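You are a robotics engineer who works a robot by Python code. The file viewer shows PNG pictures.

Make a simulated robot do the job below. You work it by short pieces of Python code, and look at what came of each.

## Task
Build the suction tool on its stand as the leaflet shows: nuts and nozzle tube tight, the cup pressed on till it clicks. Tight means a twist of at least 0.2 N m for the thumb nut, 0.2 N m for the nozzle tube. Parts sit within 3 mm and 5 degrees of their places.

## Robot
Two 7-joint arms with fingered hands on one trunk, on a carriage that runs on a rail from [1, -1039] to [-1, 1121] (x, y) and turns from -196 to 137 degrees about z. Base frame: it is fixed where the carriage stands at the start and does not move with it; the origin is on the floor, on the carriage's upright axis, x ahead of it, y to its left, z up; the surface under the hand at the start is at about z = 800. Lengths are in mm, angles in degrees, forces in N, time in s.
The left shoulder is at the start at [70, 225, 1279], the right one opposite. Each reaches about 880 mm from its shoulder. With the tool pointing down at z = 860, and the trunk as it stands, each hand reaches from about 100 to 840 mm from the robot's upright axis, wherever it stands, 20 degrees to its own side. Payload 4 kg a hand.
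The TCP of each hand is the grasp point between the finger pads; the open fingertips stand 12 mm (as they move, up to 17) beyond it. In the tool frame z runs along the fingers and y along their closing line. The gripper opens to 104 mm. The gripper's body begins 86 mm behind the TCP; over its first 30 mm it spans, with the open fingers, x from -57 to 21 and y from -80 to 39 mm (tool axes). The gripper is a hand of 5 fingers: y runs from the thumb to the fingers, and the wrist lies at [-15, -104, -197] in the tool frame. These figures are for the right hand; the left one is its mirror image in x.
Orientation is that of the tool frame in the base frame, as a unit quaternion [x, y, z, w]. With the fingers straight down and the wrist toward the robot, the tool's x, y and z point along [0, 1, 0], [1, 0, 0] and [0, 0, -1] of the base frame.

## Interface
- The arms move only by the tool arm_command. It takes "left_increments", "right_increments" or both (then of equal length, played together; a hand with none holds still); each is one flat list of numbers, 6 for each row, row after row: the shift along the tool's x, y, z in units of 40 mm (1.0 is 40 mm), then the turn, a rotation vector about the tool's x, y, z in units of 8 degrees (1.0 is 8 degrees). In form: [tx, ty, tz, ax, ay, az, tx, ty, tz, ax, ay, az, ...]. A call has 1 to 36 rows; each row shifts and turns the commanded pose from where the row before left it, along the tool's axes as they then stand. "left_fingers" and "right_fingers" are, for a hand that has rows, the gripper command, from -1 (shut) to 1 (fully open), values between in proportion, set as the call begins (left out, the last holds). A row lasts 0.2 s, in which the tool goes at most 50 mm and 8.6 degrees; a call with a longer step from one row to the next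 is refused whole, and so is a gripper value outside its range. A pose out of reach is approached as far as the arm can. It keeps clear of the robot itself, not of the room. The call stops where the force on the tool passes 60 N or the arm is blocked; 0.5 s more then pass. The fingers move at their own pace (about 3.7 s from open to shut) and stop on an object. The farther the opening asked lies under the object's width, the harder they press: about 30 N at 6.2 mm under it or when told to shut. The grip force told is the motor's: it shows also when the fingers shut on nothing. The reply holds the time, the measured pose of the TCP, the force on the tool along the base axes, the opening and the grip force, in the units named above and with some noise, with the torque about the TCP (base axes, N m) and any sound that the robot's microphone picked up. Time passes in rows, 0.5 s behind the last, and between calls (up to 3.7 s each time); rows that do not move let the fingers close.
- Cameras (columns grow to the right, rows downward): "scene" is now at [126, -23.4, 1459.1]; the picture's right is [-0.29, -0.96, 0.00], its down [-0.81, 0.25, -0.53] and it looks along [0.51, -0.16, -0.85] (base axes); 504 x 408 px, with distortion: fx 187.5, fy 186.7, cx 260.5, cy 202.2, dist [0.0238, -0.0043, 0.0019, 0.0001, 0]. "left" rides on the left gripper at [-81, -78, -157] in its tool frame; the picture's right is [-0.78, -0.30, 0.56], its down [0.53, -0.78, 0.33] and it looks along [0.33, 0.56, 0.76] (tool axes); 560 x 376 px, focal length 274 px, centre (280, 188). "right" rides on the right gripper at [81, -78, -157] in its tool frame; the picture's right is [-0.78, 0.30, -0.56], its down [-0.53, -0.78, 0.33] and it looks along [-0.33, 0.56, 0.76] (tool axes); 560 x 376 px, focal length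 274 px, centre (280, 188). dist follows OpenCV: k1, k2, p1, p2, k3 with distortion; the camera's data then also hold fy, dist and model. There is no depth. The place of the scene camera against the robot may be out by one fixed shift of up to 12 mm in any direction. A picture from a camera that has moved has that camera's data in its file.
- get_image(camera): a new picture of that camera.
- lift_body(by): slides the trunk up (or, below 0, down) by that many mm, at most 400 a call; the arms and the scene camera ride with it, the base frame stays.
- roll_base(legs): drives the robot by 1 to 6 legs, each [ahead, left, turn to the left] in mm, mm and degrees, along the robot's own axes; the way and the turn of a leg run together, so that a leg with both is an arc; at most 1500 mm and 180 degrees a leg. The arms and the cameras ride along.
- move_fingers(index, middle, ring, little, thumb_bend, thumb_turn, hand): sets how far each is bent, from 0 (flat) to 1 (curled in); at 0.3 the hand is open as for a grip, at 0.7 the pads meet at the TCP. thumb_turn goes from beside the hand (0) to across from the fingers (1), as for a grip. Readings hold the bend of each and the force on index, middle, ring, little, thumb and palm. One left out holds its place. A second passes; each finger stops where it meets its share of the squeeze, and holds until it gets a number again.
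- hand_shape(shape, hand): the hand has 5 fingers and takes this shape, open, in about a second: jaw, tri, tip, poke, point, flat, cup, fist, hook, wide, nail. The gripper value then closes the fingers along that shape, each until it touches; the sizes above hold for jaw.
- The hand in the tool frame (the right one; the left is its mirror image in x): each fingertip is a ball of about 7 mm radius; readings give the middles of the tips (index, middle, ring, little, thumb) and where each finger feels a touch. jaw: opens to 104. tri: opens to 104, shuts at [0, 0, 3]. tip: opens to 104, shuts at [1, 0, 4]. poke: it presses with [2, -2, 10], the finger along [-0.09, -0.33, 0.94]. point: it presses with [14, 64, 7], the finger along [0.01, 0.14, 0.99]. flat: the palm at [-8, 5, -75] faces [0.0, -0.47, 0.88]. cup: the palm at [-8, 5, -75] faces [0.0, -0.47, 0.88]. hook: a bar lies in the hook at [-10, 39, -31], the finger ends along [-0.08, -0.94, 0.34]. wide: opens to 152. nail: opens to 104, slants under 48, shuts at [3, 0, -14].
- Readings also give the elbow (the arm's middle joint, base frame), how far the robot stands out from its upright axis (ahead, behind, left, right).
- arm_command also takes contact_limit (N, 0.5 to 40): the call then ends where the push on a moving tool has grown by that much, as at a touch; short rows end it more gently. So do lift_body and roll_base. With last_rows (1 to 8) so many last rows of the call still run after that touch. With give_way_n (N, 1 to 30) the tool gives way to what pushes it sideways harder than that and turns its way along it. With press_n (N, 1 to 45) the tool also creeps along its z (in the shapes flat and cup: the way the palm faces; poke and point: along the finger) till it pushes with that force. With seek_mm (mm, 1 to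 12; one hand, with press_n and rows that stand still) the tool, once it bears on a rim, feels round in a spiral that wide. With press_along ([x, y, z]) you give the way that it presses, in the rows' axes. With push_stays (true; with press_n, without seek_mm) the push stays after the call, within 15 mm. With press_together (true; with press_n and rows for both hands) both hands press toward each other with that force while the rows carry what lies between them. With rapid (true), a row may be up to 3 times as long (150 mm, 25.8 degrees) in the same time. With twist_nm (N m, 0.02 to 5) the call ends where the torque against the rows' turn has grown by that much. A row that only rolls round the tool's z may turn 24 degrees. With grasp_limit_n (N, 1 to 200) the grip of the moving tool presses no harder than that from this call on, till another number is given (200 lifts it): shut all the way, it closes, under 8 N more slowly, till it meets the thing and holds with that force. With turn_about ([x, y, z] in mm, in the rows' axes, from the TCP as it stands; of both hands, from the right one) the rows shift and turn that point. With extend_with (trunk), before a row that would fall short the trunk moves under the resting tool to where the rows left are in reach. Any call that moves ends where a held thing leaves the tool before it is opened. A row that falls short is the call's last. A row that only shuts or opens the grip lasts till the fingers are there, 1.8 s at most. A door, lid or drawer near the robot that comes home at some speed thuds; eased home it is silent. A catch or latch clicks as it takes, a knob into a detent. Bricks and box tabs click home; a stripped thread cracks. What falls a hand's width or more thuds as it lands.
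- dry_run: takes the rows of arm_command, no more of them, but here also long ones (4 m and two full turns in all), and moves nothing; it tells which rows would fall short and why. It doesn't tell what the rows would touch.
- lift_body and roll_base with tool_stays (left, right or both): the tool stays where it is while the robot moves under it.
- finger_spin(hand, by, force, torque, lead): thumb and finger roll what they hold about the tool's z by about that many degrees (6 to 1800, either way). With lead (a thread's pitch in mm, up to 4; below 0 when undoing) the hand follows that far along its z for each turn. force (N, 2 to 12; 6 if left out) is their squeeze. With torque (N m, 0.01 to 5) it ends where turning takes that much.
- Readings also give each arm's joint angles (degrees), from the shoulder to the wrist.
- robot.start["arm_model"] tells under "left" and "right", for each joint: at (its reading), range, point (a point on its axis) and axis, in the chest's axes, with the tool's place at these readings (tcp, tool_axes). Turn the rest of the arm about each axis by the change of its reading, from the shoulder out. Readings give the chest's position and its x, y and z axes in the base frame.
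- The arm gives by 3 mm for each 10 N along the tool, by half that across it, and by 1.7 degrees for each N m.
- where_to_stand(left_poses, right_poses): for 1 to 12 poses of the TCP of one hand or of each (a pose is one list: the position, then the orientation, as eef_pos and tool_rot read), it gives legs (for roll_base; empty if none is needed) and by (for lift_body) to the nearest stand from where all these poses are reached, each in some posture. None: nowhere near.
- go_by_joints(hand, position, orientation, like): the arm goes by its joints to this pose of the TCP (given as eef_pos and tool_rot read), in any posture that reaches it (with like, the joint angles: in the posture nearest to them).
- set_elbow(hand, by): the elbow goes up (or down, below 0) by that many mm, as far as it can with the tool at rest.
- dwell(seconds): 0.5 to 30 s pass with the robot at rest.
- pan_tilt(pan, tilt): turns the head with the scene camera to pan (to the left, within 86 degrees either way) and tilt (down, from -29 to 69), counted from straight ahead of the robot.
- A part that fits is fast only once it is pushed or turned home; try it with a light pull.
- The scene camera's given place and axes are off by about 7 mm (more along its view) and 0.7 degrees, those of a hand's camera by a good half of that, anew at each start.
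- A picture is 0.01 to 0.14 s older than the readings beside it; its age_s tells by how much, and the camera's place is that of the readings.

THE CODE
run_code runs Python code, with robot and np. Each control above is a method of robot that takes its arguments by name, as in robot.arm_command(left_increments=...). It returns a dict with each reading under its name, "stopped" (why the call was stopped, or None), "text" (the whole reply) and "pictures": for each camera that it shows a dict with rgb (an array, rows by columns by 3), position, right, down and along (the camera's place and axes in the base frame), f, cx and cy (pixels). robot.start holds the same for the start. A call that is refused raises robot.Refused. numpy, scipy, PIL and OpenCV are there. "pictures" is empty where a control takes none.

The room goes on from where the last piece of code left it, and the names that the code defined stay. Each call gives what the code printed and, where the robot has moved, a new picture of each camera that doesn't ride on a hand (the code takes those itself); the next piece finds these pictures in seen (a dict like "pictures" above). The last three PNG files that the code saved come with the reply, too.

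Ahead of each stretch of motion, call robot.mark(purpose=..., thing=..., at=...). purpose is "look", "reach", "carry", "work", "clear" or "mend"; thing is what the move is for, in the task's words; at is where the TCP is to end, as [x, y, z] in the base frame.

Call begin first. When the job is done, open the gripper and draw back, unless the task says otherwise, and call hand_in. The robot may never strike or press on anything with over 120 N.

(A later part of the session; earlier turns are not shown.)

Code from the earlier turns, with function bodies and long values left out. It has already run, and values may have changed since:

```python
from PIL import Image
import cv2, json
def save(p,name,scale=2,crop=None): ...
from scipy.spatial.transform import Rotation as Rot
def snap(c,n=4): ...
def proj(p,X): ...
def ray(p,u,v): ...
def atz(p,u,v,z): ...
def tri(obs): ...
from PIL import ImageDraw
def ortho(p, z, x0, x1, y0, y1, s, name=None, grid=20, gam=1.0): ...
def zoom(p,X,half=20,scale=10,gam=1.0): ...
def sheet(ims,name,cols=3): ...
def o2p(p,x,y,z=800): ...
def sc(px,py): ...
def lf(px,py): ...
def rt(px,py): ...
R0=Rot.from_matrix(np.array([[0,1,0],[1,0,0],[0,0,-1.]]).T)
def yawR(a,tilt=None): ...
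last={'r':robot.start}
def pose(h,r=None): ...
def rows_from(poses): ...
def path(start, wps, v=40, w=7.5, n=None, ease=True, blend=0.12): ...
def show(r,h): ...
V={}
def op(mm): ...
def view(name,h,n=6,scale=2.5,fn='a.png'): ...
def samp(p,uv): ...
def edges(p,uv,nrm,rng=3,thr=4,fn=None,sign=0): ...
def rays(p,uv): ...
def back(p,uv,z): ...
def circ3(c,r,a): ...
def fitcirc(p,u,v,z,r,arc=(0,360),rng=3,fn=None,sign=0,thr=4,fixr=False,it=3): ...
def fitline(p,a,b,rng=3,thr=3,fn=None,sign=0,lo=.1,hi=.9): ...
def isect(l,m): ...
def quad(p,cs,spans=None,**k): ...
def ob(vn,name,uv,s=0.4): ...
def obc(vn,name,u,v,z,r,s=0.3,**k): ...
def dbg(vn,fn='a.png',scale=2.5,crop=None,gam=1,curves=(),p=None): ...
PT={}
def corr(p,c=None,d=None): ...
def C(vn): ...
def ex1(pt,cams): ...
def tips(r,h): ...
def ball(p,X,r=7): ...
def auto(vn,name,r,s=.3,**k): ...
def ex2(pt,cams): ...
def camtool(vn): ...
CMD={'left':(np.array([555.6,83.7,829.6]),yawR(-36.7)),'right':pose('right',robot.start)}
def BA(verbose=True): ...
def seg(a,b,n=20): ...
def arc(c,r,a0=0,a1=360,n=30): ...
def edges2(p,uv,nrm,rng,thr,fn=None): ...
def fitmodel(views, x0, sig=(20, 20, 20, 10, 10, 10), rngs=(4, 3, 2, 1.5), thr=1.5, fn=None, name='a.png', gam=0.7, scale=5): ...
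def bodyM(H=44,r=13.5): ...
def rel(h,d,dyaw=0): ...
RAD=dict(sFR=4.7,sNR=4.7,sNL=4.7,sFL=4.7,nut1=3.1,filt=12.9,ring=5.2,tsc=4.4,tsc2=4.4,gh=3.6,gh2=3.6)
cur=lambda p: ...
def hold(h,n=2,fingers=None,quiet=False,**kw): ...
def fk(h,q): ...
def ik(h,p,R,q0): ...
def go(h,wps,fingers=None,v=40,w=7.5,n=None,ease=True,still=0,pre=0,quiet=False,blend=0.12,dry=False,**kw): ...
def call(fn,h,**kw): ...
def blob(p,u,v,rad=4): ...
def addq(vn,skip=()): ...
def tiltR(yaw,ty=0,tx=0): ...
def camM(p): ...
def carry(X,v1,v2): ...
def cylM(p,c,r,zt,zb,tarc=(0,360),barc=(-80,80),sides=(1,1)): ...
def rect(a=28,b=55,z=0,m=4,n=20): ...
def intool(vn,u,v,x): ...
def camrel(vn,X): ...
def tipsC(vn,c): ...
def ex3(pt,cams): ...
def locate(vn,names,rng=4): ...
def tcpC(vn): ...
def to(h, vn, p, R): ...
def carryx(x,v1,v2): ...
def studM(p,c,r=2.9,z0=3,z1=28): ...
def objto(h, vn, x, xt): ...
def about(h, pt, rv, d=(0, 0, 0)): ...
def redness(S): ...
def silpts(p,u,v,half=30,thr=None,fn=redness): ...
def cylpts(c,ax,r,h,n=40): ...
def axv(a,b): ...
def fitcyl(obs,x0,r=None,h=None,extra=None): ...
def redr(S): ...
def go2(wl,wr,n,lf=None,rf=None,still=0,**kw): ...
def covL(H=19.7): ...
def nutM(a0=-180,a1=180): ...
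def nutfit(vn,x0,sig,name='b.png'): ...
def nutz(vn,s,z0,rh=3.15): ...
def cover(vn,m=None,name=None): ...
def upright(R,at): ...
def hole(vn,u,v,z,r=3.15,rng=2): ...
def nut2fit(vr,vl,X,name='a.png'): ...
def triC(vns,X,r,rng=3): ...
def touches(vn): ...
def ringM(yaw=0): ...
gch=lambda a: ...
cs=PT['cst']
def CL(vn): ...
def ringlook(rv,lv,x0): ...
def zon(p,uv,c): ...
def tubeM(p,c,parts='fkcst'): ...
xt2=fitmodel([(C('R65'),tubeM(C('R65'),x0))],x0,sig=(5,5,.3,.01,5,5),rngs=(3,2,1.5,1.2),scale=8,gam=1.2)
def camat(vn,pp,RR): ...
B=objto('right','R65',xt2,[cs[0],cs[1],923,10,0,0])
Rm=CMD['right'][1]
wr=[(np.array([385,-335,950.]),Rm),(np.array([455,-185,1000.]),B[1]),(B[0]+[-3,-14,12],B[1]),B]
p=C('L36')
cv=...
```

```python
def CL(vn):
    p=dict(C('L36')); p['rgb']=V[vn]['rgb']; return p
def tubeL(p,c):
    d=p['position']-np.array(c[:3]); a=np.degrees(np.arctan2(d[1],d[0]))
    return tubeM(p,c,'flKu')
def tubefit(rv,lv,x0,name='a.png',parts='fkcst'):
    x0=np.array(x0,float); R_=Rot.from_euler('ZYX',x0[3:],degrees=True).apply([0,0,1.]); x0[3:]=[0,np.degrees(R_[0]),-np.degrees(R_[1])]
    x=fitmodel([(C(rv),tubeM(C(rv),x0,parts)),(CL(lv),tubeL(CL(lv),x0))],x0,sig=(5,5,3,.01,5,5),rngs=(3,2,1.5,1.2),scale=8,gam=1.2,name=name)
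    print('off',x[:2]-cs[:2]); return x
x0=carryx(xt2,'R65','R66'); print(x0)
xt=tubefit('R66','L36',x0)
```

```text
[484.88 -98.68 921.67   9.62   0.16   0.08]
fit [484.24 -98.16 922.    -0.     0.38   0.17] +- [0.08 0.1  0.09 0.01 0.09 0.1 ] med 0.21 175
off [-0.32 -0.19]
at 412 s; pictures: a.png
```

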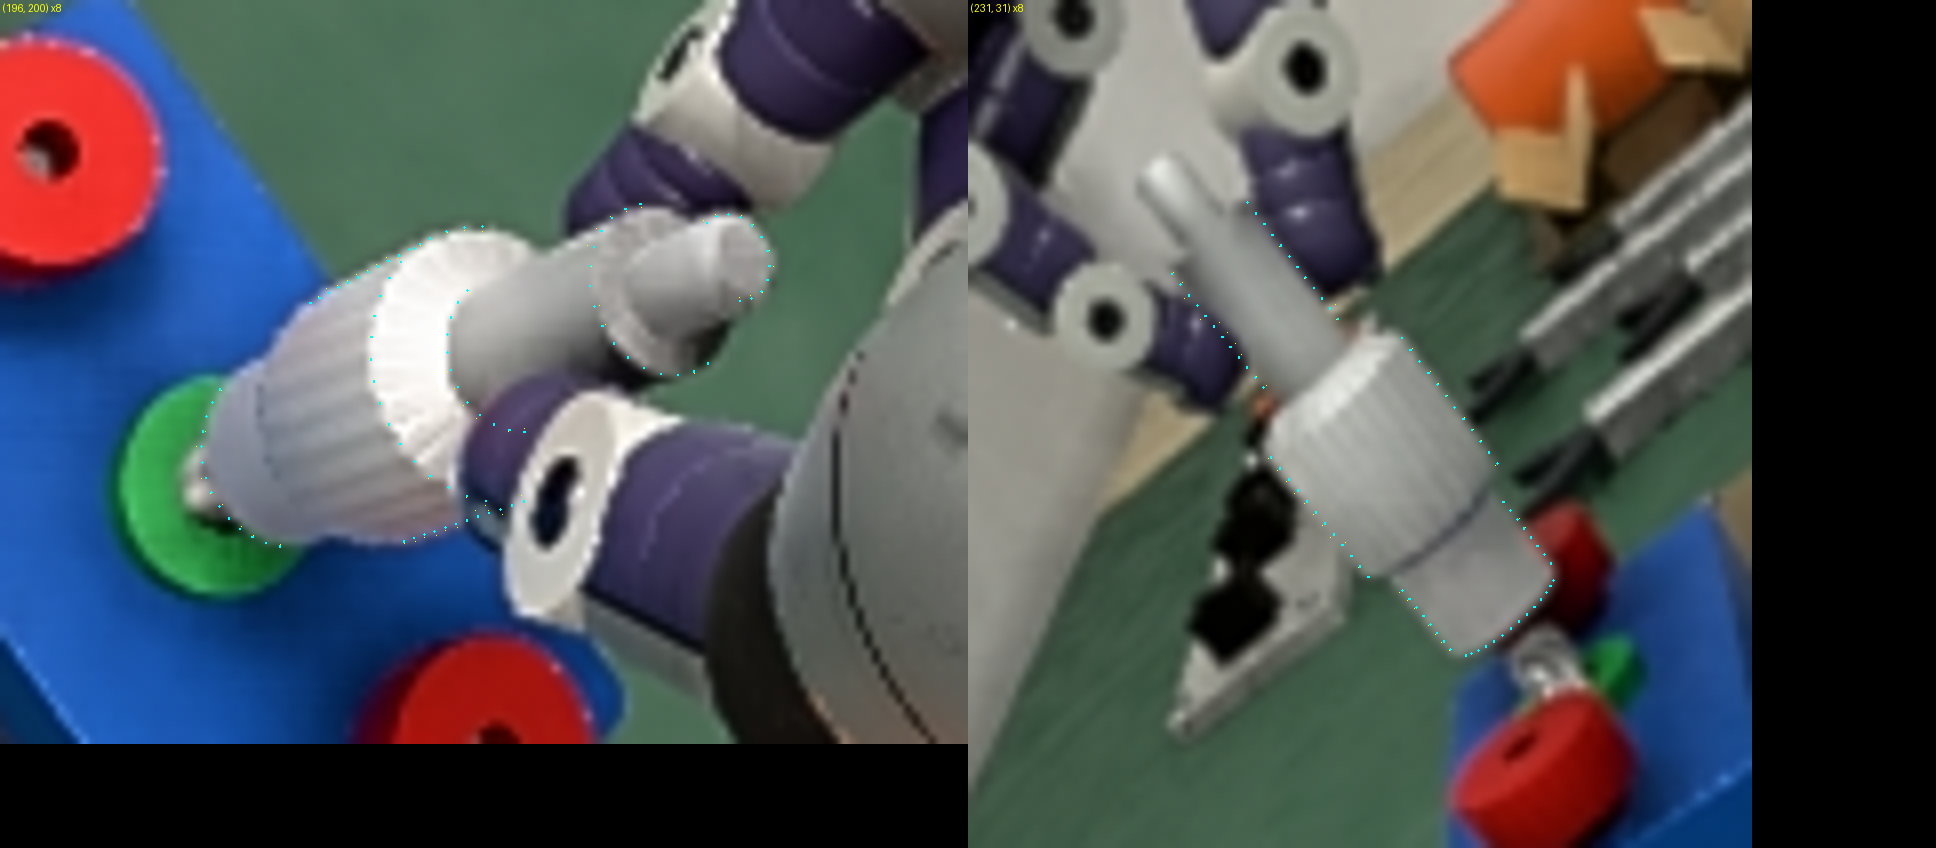

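```python
go('right',[rel('right',[0.3,0.2,-5]),rel('right',[0.3,0.2,-14.5])],n=11,contact_limit=2.5)
def tubelook(rv,lv,x0,parts='fkcst'):
    view(rv,'right',fn=None); view(lv,'left',fn=None)
    locate(rv,['sNR','sNL','sFL','tsc','n1t','n2t']); print('tcp',tcpC(rv)[0])
    return tubefit(rv,lv,x0,parts=parts)
xt=tubelook('R67','L37',[cs[0],cs[1],pose('right')[0][2]-61.7,0,0,0])
```

```text
t 414.6 stopped: stopped in row 11 (right hand): the force on the tool changed by as much as was asked; the commanded pose now lies on the row's line, as far along as the tool got
right pos [ 484.7 -103.1  971.9] ypr [24.88 -2.34  1.23] F [0.3, -0.2, 0.7] M [-0.02, 0.02, 0.0] open 8.7 grip 7.0 ff [6.4, 0.1, 0.0, 0.1, 6.4, 0.1]
  tips [[1.5, 13.2, 3.5], [-8.2, -1.7, -57.0], [-25.4, -3.6, -66.0], [-36.8, -6.0, -69.9], [0.9, -11.5, 2.6]] q [27.2, 32.8, -38.4, 124.2, 29.7, -82.7, 28.4]
   right_touch : [[2.2, 7.1, 4.2], None, None, None, [1.8, -5.9, 2.5]]
   right joints allow a turn about the tool's z of : [50.0, -220.0]
   stopped in row 11 (right hand) : the force on the tool changed by as much as was asked; the commanded pose now lies on the row's line, as far along as the tool got
  err [ 0.87 -2.29  2.8 ] [-0.07  0.32 -0.19]
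R67 corr [ 0.28 -0.17 -0.64  0.04  0.02 -0.03] {'sNR': 0.12, 'sNL': 0.09, 'sFL': 0.1, 'n1t': 0.16, 'n2t': 0.05}
tcp [ 483.18 -100.47  972.71]
fit [484.15 -98.08 911.41   0.    -0.02  -0.33] +- [0.07 0.09 0.11 0.01 0.09 0.1 ] med 0.28 173
off [-0.41 -0.11]
at 415 s; pictures: scene, a.png
```

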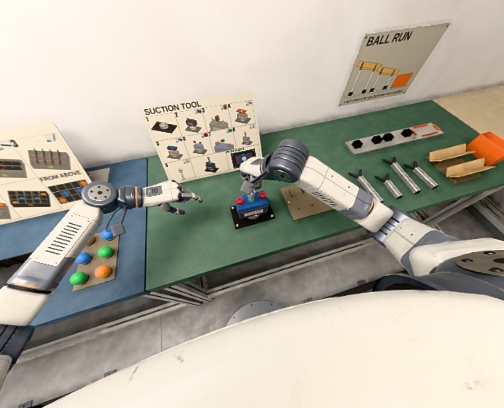

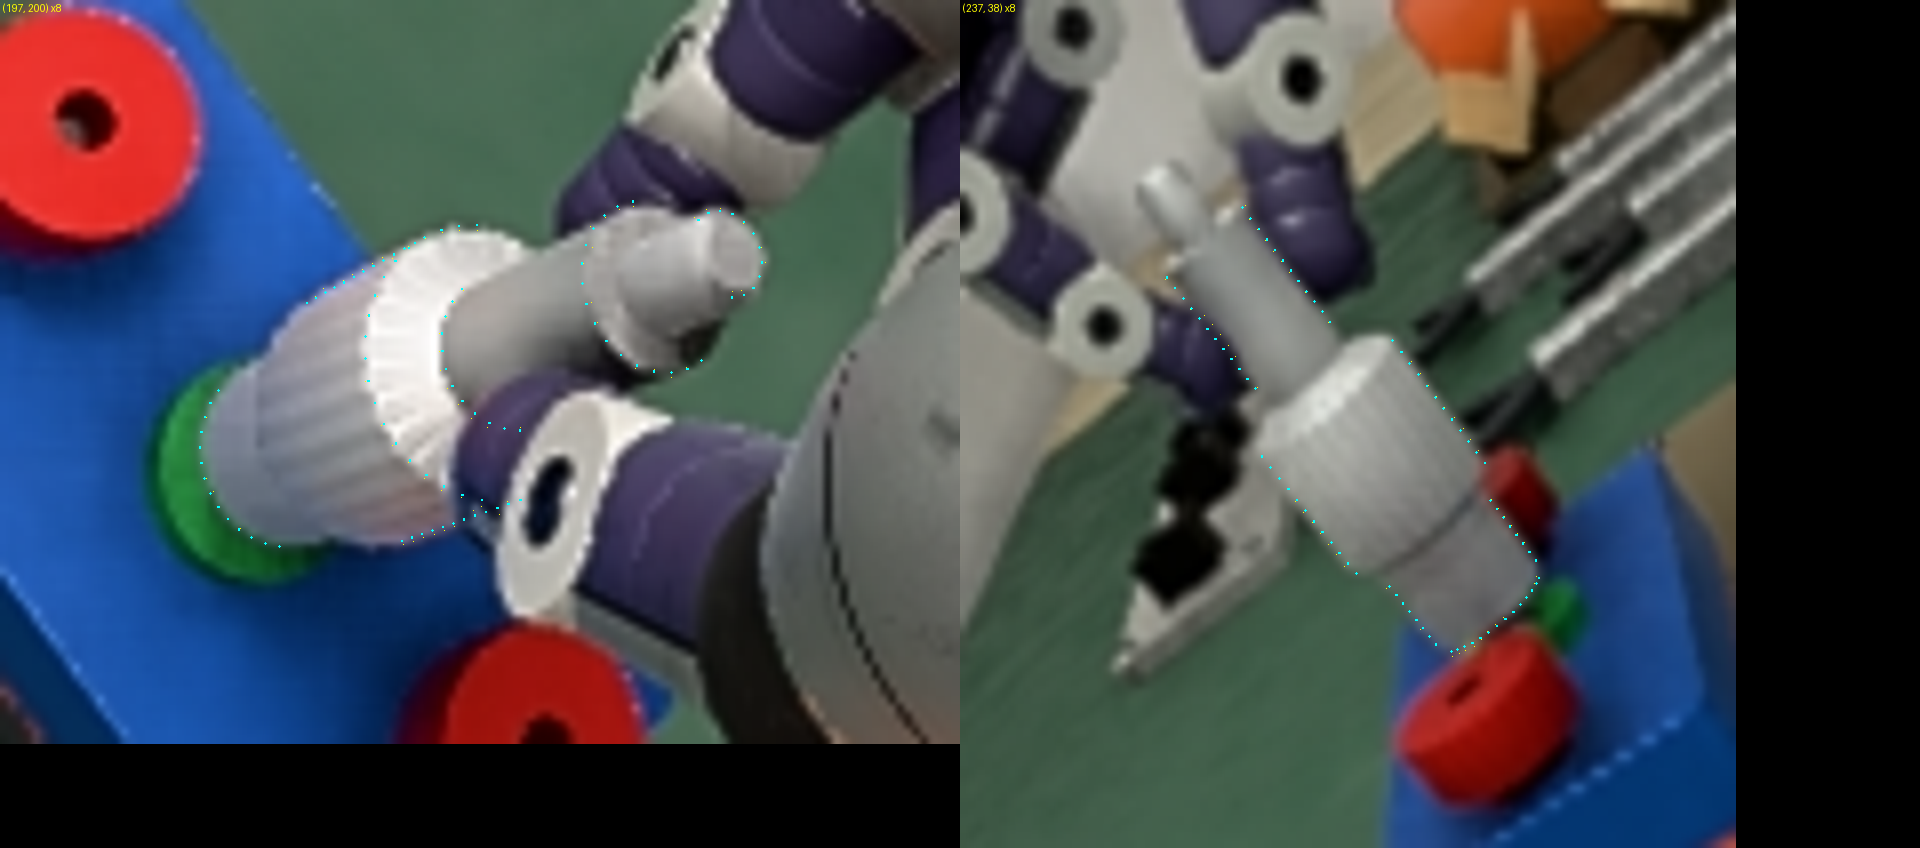

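```python
robot.mark(purpose='work',thing='nozzle tube',at=[484,-101,965])
a,A=tcpC('R67'); ta=A.inv().apply(np.array([xt[0],xt[1],a[2]-3.5])-a); dn=A.inv().apply([0,0,-1.]); print(ta,dn)
r=robot.arm_command(right_increments=list(np.r_[0,0,0,dn*5/8])*8,turn_about=list(ta),press_n=2,press_along=list(dn)); last['r']=r; CMD['right']=pose('right'); show(r,'right')
xt=tubelook('R68','L38',[cs[0],cs[1],911,0,0,0])
```

```text
[1.69 1.74 3.61] [-0.02 -0.04  1.  ]
t 416.6 stopped: None
right pos [ 482.3 -100.3  972.1] ypr [-15.08  -2.81   1.6 ] F [0.2, -0.1, 0.9] M [0.01, -0.01, 0.05] open 8.9 grip 6.9 ff [6.4, 0.0, 0.0, 0.1, 6.5, 0.0]
  tips [[1.5, 13.2, 3.5], [-8.2, -1.7, -57.0], [-25.4, -3.6, -66.0], [-36.8, -6.0, -69.9], [-1.4, -11.1, 3.8]] q [25.7, 18.6, -42.8, 123.8, -1.9, -107.3, 57.7]
   right_touch : [[1.6, 7.6, 3.7], None, None, None, [1.1, -6.0, 2.7]]
   right joints allow a turn about the tool's z of : [10.0, -260.0]
R68 corr [-0.24 -0.69 -0.19  0.02 -0.02  0.08] {'sNR': 0.17, 'sNL': 0.08, 'sFL': 0.32, 'n1t': 0.22}
tcp [482.85 -99.13 972.55]
fit [484.11 -97.89 911.54  -0.     0.02  -0.19] +- [0.07 0.11 0.14 0.01 0.08 0.11] med 0.22 170
off [-0.44  0.08]
at 417 s; pictures: scene, a.png
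```

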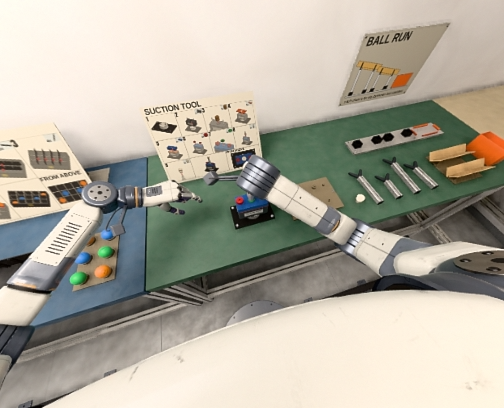

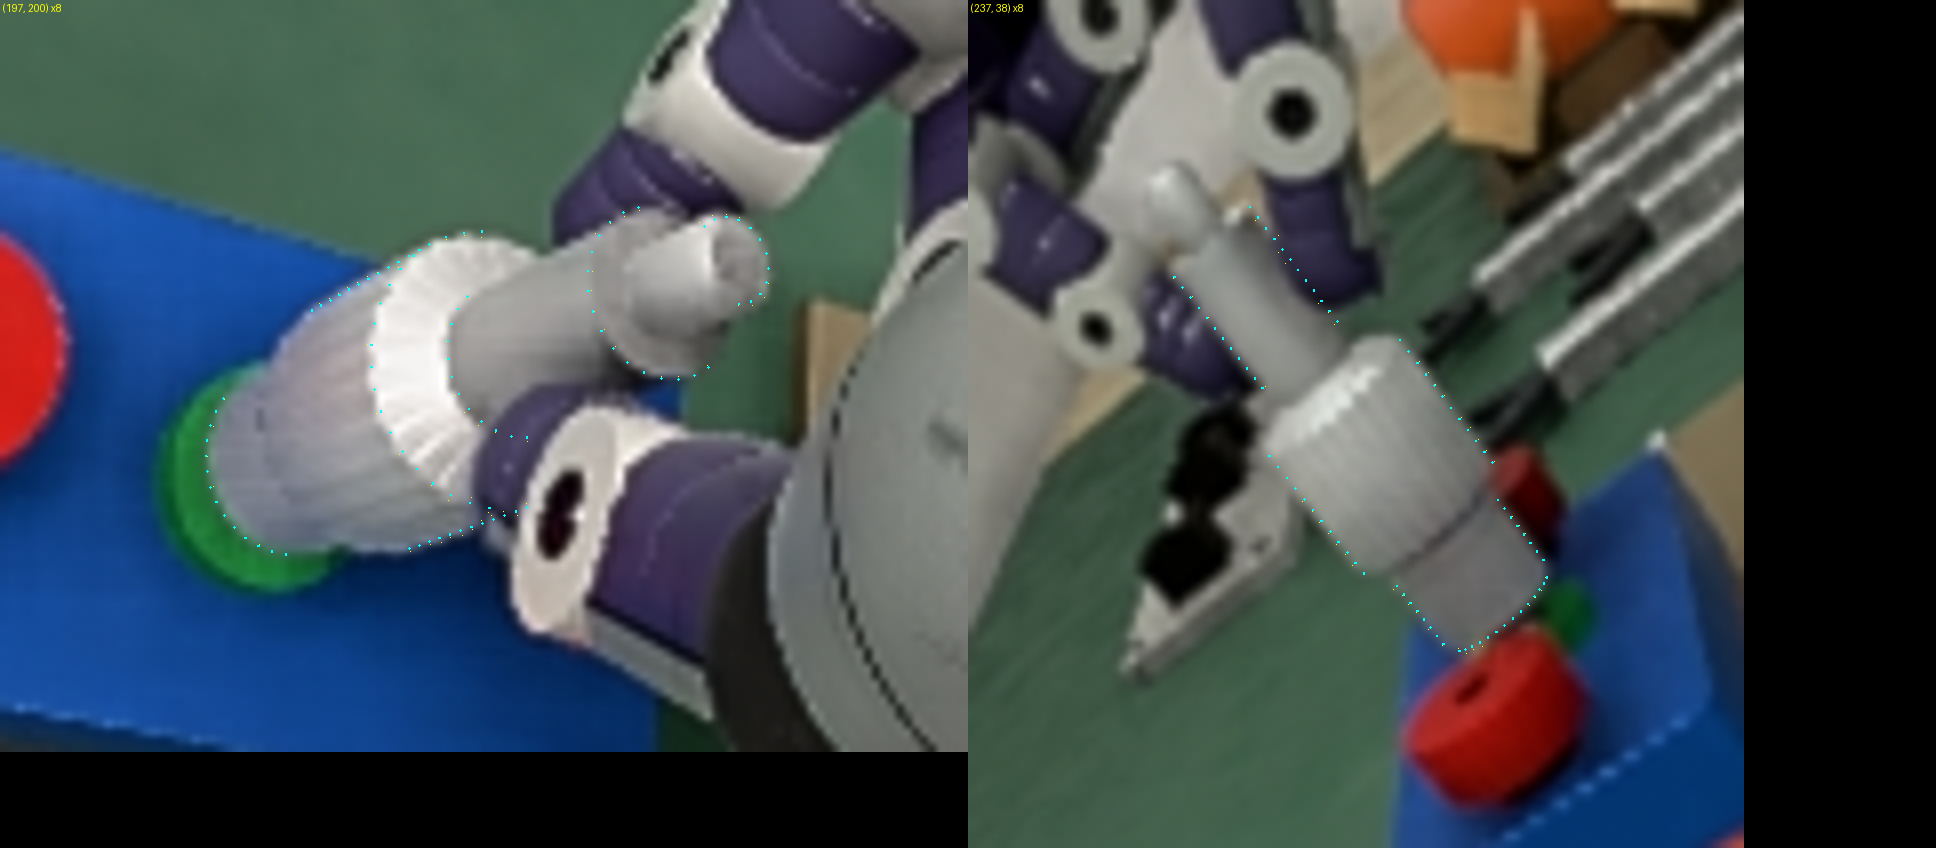

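```python
call('finger_spin','right',by=300,force=8,torque=0.08,lead=1.5); CMD['right']=pose('right')
xt=tubelook('R69','L39',[cs[0],cs[1],910,0,0,0])
```

```text
t 433.2 stopped: None
right pos [ 482.4 -100.5  971.1] ypr [-14.99  -2.74   1.51] F [-0.4, 0.8, 0.3] M [-0.03, -0.01, 0.02] open 15.6 grip 0.0 ff [0.0, 0.0, 0.0, 0.0, 0.1, 0.0]
  tips [[5.5, 15.6, 3.7], [-8.5, -2.4, -51.3], [-24.9, -4.6, -58.1], [-36.2, -6.8, -64.7], [-6.5, -13.9, 3.3]] q [25.5, 18.7, -42.9, 123.7, -1.9, -107.1, 57.7]
   fingers rolled : 302.0
   strokes : 8
R69 corr [ 0.51  0.09 -0.27  0.02 -0.04  0.02] {'sNR': 0.02, 'sNL': 0.09, 'sFL': 0.09, 'n1t': 0.05}
tcp [482.4  -99.24 970.69]
fit [484.18 -98.02 909.61  -0.     0.02  -0.1 ] +- [0.07 0.11 0.12 0.01 0.08 0.11] med 0.22 174
off [-0.38 -0.05]
at 433 s; pictures: scene, a.png
```

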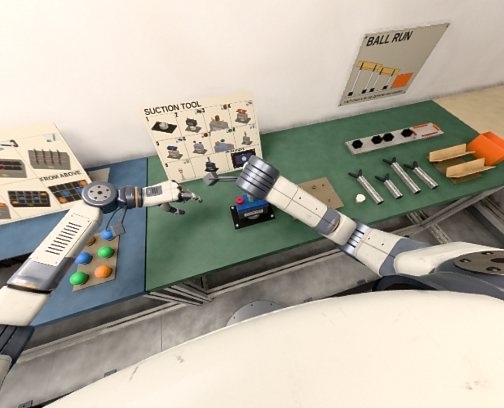

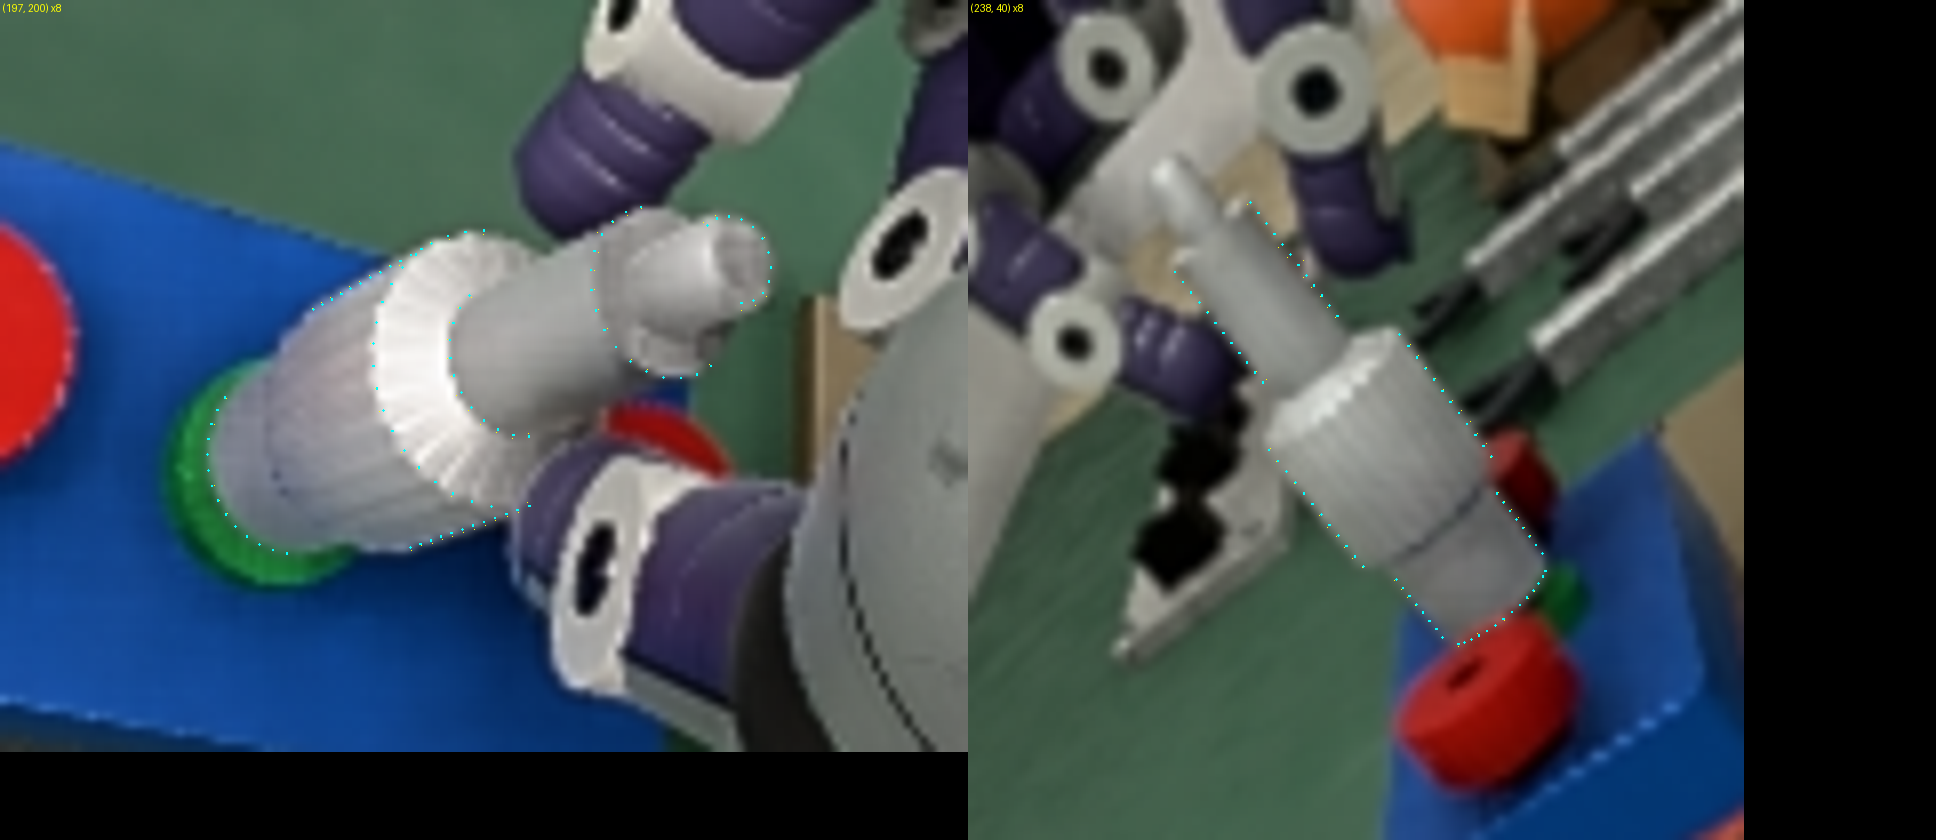

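```python
call('finger_spin','right',by=1050,force=8,torque=0.08,lead=2.1); CMD['right']=pose('right')
xt=tubelook('R70','L40',[cs[0],cs[1],905,0,0,0])
```

```text
t 508.3 stopped: None
right pos [485.8 -93.  965.3] ypr [-15.82  -2.6    1.92] F [1.3, 0.4, -0.2] M [-0.01, -0.01, 0.01] open 18.1 grip 0.0 ff [0.0, 0.0, 0.0, 0.1, 0.0, 0.0]
  tips [[0.9, 16.0, 4.3], [-9.2, -4.7, -48.3], [-24.7, -8.0, -55.4], [-36.3, -8.1, -62.7], [0.6, -15.9, 3.2]] q [21.4, 12.7, -38.9, 121.9, -8.3, -106.1, 52.2]
   left_mean force : [0.02, 0.0, 0.26]
   right_mean force : [0.22, 0.49, -0.1]
   fingers rolled : 1050.0
   strokes : 24
R70 corr [ 0.45 -0.17  1.03 -0.02  0.04  0.  ] {'sNR': 0.09, 'sNL': 0.05, 'sFL': 0.12, 'n1t': 0.2}
tcp [486.09 -90.69 965.13]
fit [484.64 -97.76 904.36  -0.     0.01   0.79] +- [0.08 0.14 0.16 0.01 0.09 0.12] med 0.25 168
off [0.08 0.21]
at 508 s; pictures: scene, a.png
```

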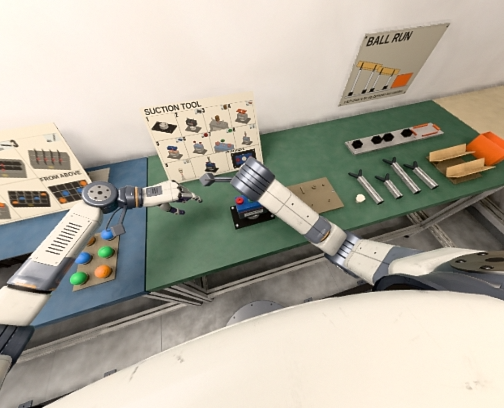

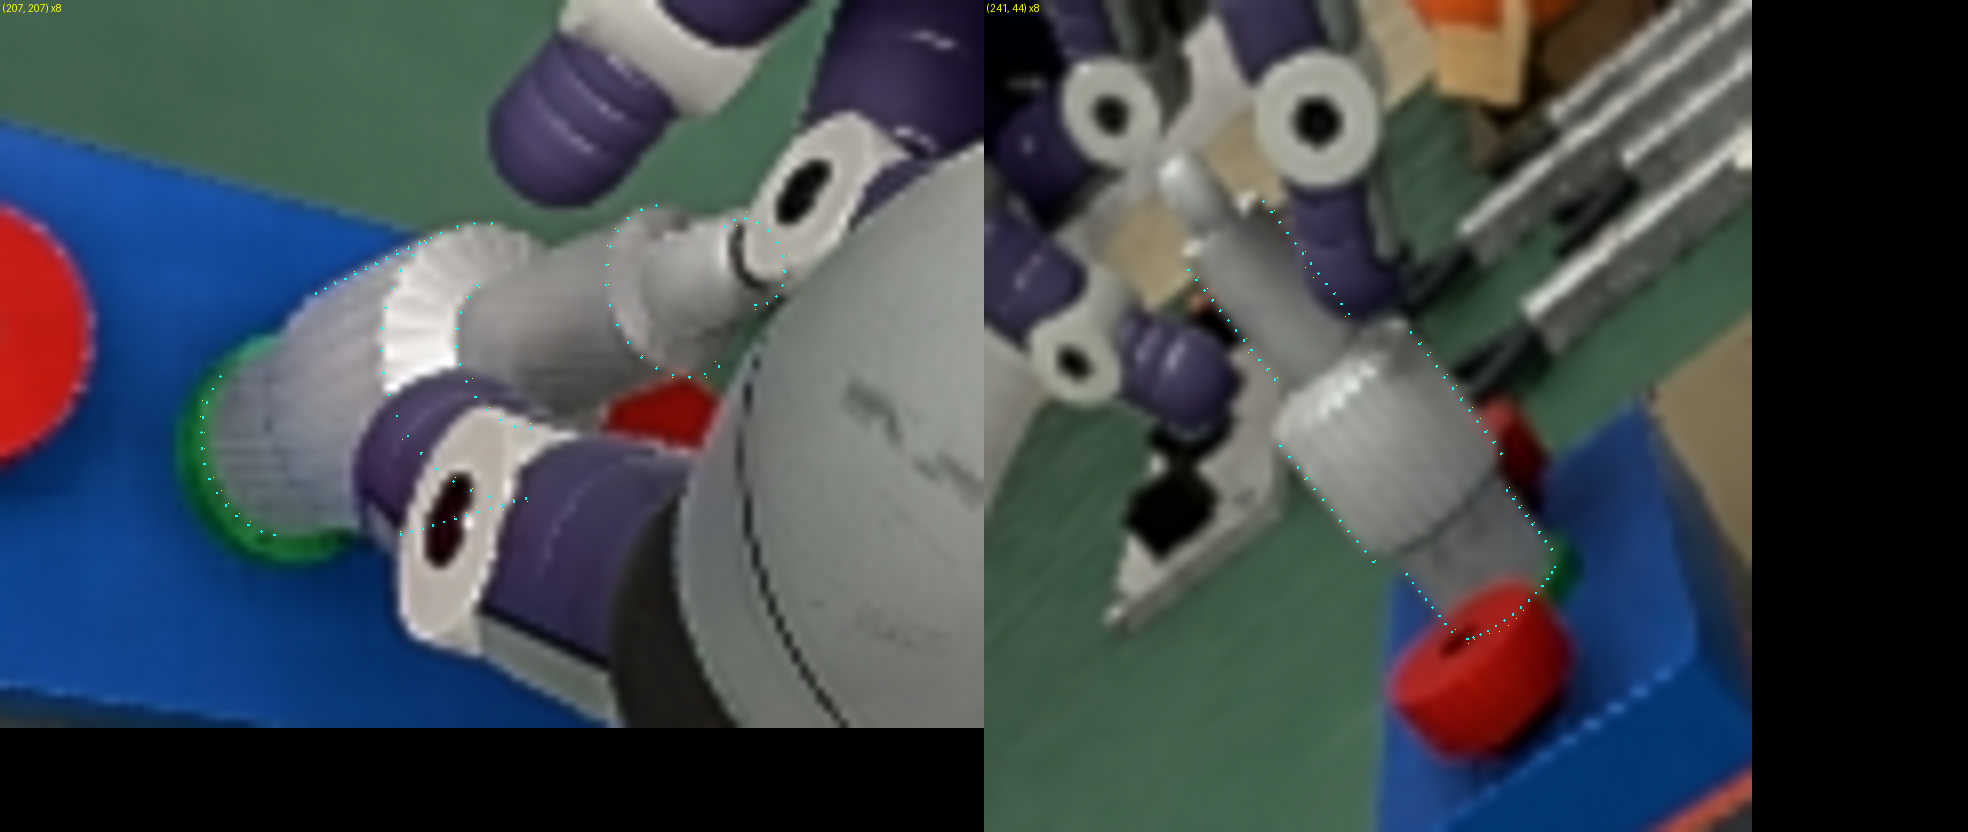

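```python
print('\n'.join(l for l in last['r']['text'].split('\n') if not l.startswith('left')))
save(V['R70'],'a.png',2.5)
sheet([dbg(v_,None,10,(250,55,330,135),.9) for v_ in('L38','L39','L40')],'b.png')
```

```text
time_s: 508.3
right_eef_pos: [485.8, -93.0, 965.3]
right_tool_rot: [0.797, 0.603, 0.027, 0.008]
right_ft_force: [1.3, 0.4, -0.2]
right_mean force: [0.22, 0.49, -0.1]
right_wrist_torque: [-0.01, -0.01, 0.01]
right_opening: 18.1
right_grip_force: 0.0
right_shape: tip
right_bend: [0.63, 0.94, 0.95, 0.97, 0.63, 1.0]
right_finger forces: [0.0, 0.0, 0.0, 0.1, 0.0, 0.0]
right_fingertips: [[0.9, 16.0, 4.3], [-9.2, -4.7, -48.3], [-24.7, -8.0, -55.4], [-36.3, -8.1, -62.7], [0.6, -15.9, 3.2]]
right_joint angles: [21.4, 12.7, -38.9, 121.9, -8.3, -106.1, 52.2]
right_elbow: [203.9, -285.3, 973.3]
trunk travel left (down, up): [-775.0, 165.0]
robot x, y, heading: [-0.5, 1.9, 0.0]
stands out: [568.0, 228.0, 1341.0, 1259.0]
chest position: [0.3, -0.5, 1280.6]
chest axes: [[1.0, 0.0, -0.0001], [0.0, 1.0, 0.0001], [0.0001, -0.0001, 1.0]]
head pan, tilt: [-17.2, 58.0]
fingers rolled: 1050.0
strokes: 24
at 508 s; pictures: a.png
```

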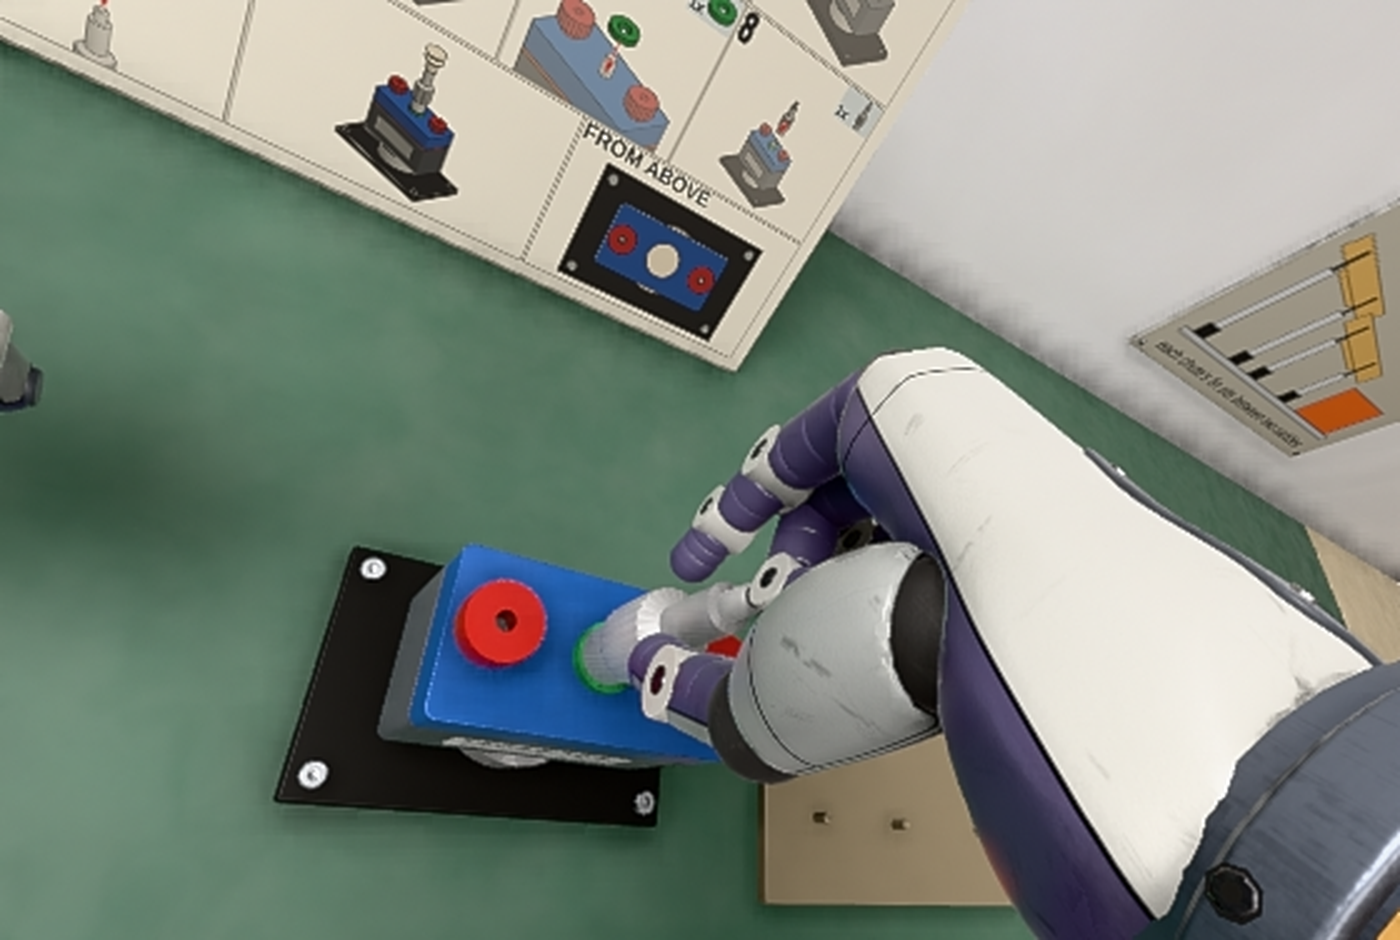

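View b.png

```text
The path b.png is not an absolute path, it should start with `/`. Maybe you meant /b.png?
```

```python
def side(p,c,z0,z1,w=25,s=8,gam=1.0,grid=True):
    d=p['position'][:2]-np.array(c[:2]); d/=np.linalg.norm(d); e=np.array([-d[1],d[0],0])
    us=np.arange(-w,w,1/s); zs=np.arange(z1,z0,-1/s); U,Z=np.meshgrid(us,zs)
    W=np.array([c[0],c[1],0])+U.reshape(-1,1)*e+Z.reshape(-1,1)*np.array([0,0,1.])
    uv=proj(p,W).reshape(U.shape+(2,)).astype(np.float32)-.5
    im=cv2.remap(p['rgb'].astype(np.float32),uv[...,0],uv[...,1],cv2.INTER_CUBIC)
    im=Image.fromarray((255*(np.clip(im,0,255)/255)**gam).astype(np.uint8)); dr=ImageDraw.Draw(im,'RGBA')
    if grid:
        for z in np.arange(np.ceil(z0/10)*10,z1,10):
            dr.line([(0,(z1-z)*s),(im.width,(z1-z)*s)],fill=(255,255,0,70)); dr.text((2,(z1-z)*s),'%d'%z,fill=(255,255,0,255))
        dr.line([(w*s,0),(w*s,im.height)],fill=(255,255,0,70))
    return im
sheet([side(CL(v_),cs,890,1005,22,8) for v_ in('L36','L38','L39','L40')],'c.png',4)
```

```text
at 508 s; pictures: c.png
```

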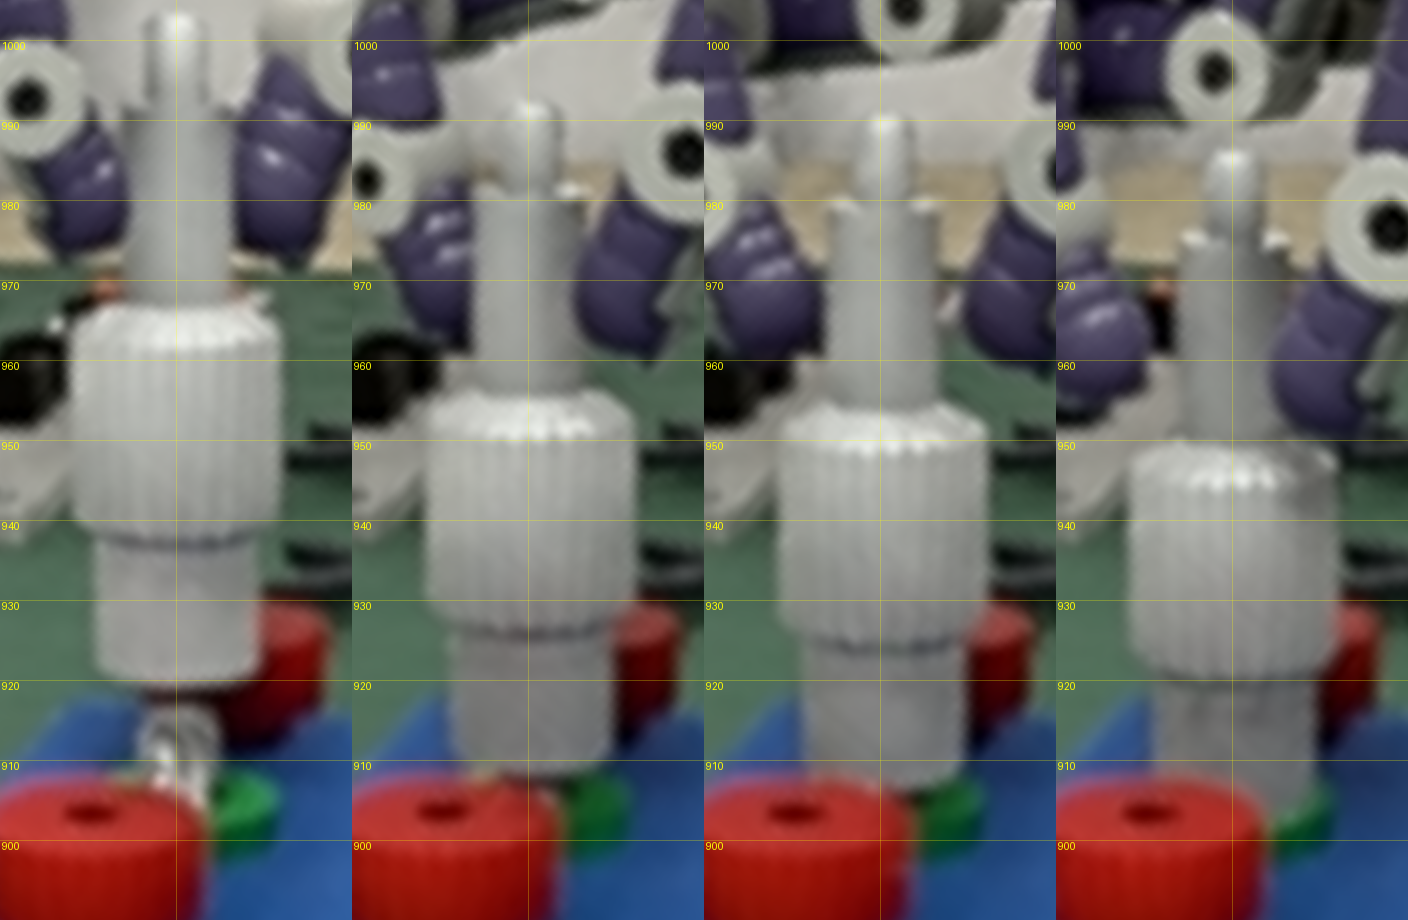

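```python
ax=np.array([484.25,-98.0])
robot.mark(purpose='reach',thing='nozzle tube',at=[484,-99,943])
B=to('right','R70',[ax[0],ax[1],1000],yawR(45))
go('right',[rel('right',[-0.5,-3,14],3),B],v=12,w=7.5)
call('hand_shape','right',shape='tri')
view('R71','right',fn='a.png'); locate('R71',['sNR','sNL','sFL','tsc','n1t','n2t']); print(tcpC('R71')[0])
```

```text
t 511.0 stopped: None
right pos [ 483.9 -100.  1001.2] ypr [44.72 -0.32  0.13] F [-0.5, -0.5, 0.1] M [-0.01, -0.02, 0.02] open 18.2 grip 0.0 ff [0.0, 0.1, 0.0, 0.0, 0.0, 0.0]
  tips [[0.9, 16.0, 4.3], [-9.2, -4.7, -48.3], [-24.7, -8.0, -55.4], [-37.5, -7.9, -62.7], [0.6, -15.9, 3.2]] q [28.9, 28.0, -29.3, 120.6, 44.8, -88.4, 3.3]
   right joints allow a turn about the tool's z of : [60.0, -200.0]
  err [-0.06  0.31  1.03] [ 0.32 -0.13 -0.28]
t 511.9 stopped: None
right pos [ 483.6  -99.6 1001.3] ypr [44.72 -0.32  0.13] F [0.9, -0.3, 0.2] M [-0.02, 0.02, 0.02] open 96.2 grip 0.1 ff [0.0, 0.0, 0.0, 0.0, 0.1, 0.0]
  tips [[8.2, 53.3, 3.3], [-9.7, 55.0, 3.8], [-24.7, -8.0, -55.4], [-37.5, -7.9, -62.7], [0.9, -57.8, 2.0]] q [28.9, 28.0, -29.3, 120.6, 44.7, -88.5, 3.4]
R71 corr [ 0.17 -0.79 -0.75  0.06 -0.02 -0.06] {'sNR': 0.28, 'sNL': 0.12, 'n1t': 0.39, 'n2t': 0.39}
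[ 483.51  -97.94 1000.61]
at 512 s; pictures: scene, a.png
```

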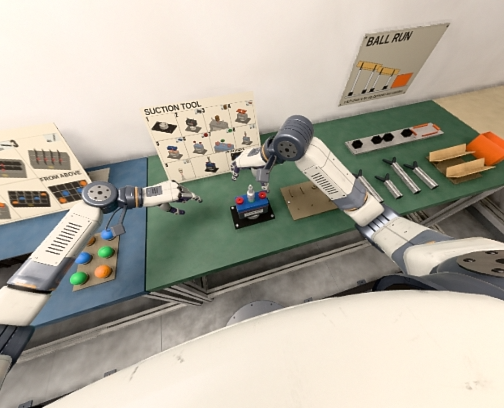

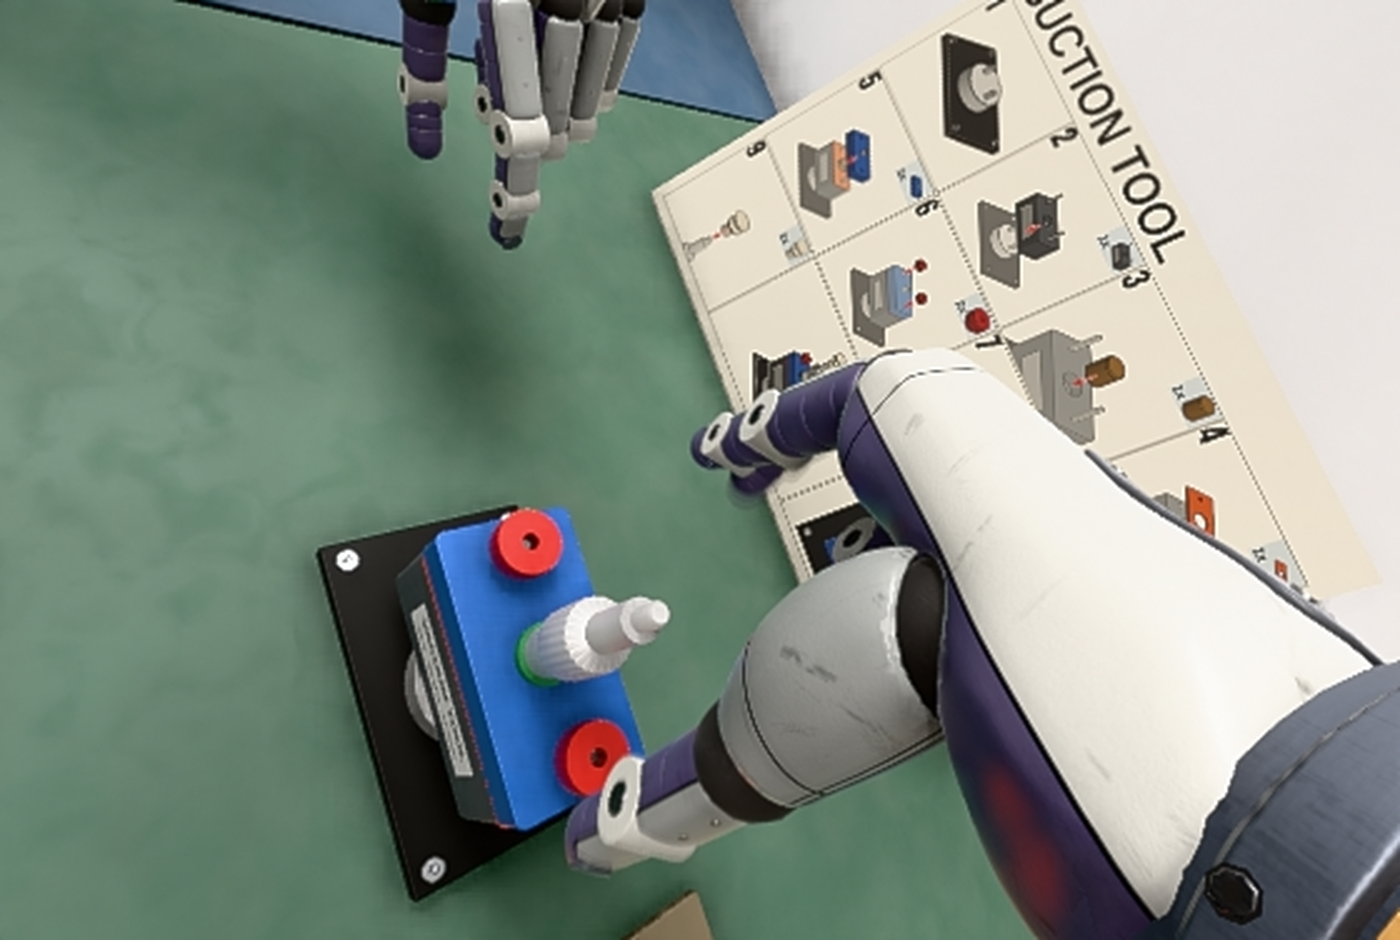

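```python
Rg=yawR(45)
go('right',[to('right','R71',np.r_[ax,938.5]-Rg.apply([0,0.3,3.3]),Rg)],fingers=op(34),n=10)
view('R72','right',fn=None); view('L41','left',fn=None); locate('R72',['sNR','sNL','sFL','tsc','n1t','n2t']); a,A=tcpC('R72'); print(a,'axis in tool',A.inv().apply(np.r_[ax,938.5]-a))
sheet([dbg('R72',None,6,(200,170,350,320),.9),side(CL('L41'),cs,890,1030,55,6)],'b.png')
```

```text
t 514.8 stopped: None
right pos [ 485.5 -100.1  941.1] ypr [45.33  0.26  0.02] F [0.2, -0.3, 0.2] M [0.01, 0.01, 0.04] open 34.6 grip 0.0 ff [0.1, 0.0, 0.0, 0.0, 0.0, 0.0]
  tips [[8.6, 24.0, 3.8], [-9.2, 23.6, 3.9], [-24.7, -8.0, -55.4], [-36.4, -7.3, -62.4], [0.5, -25.4, 2.9]] q [23.1, 28.8, -31.6, 116.4, 41.2, -79.9, -0.7]
   right joints allow a turn about the tool's z of : [90.0, -190.0]
  err [ 1.01  0.48 -0.26] [0.15 0.06 0.05]
R72 corr [-0.85 -0.09 -0.62 -0.02  0.11 -0.02] {'sNR': 0.22, 'sNL': 0.17, 'n1t': 0.4, 'n2t': 2.05}
[484.82 -98.96 940.84] axis in tool [1.08 0.3  2.34]
at 515 s; pictures: scene, b.png
```

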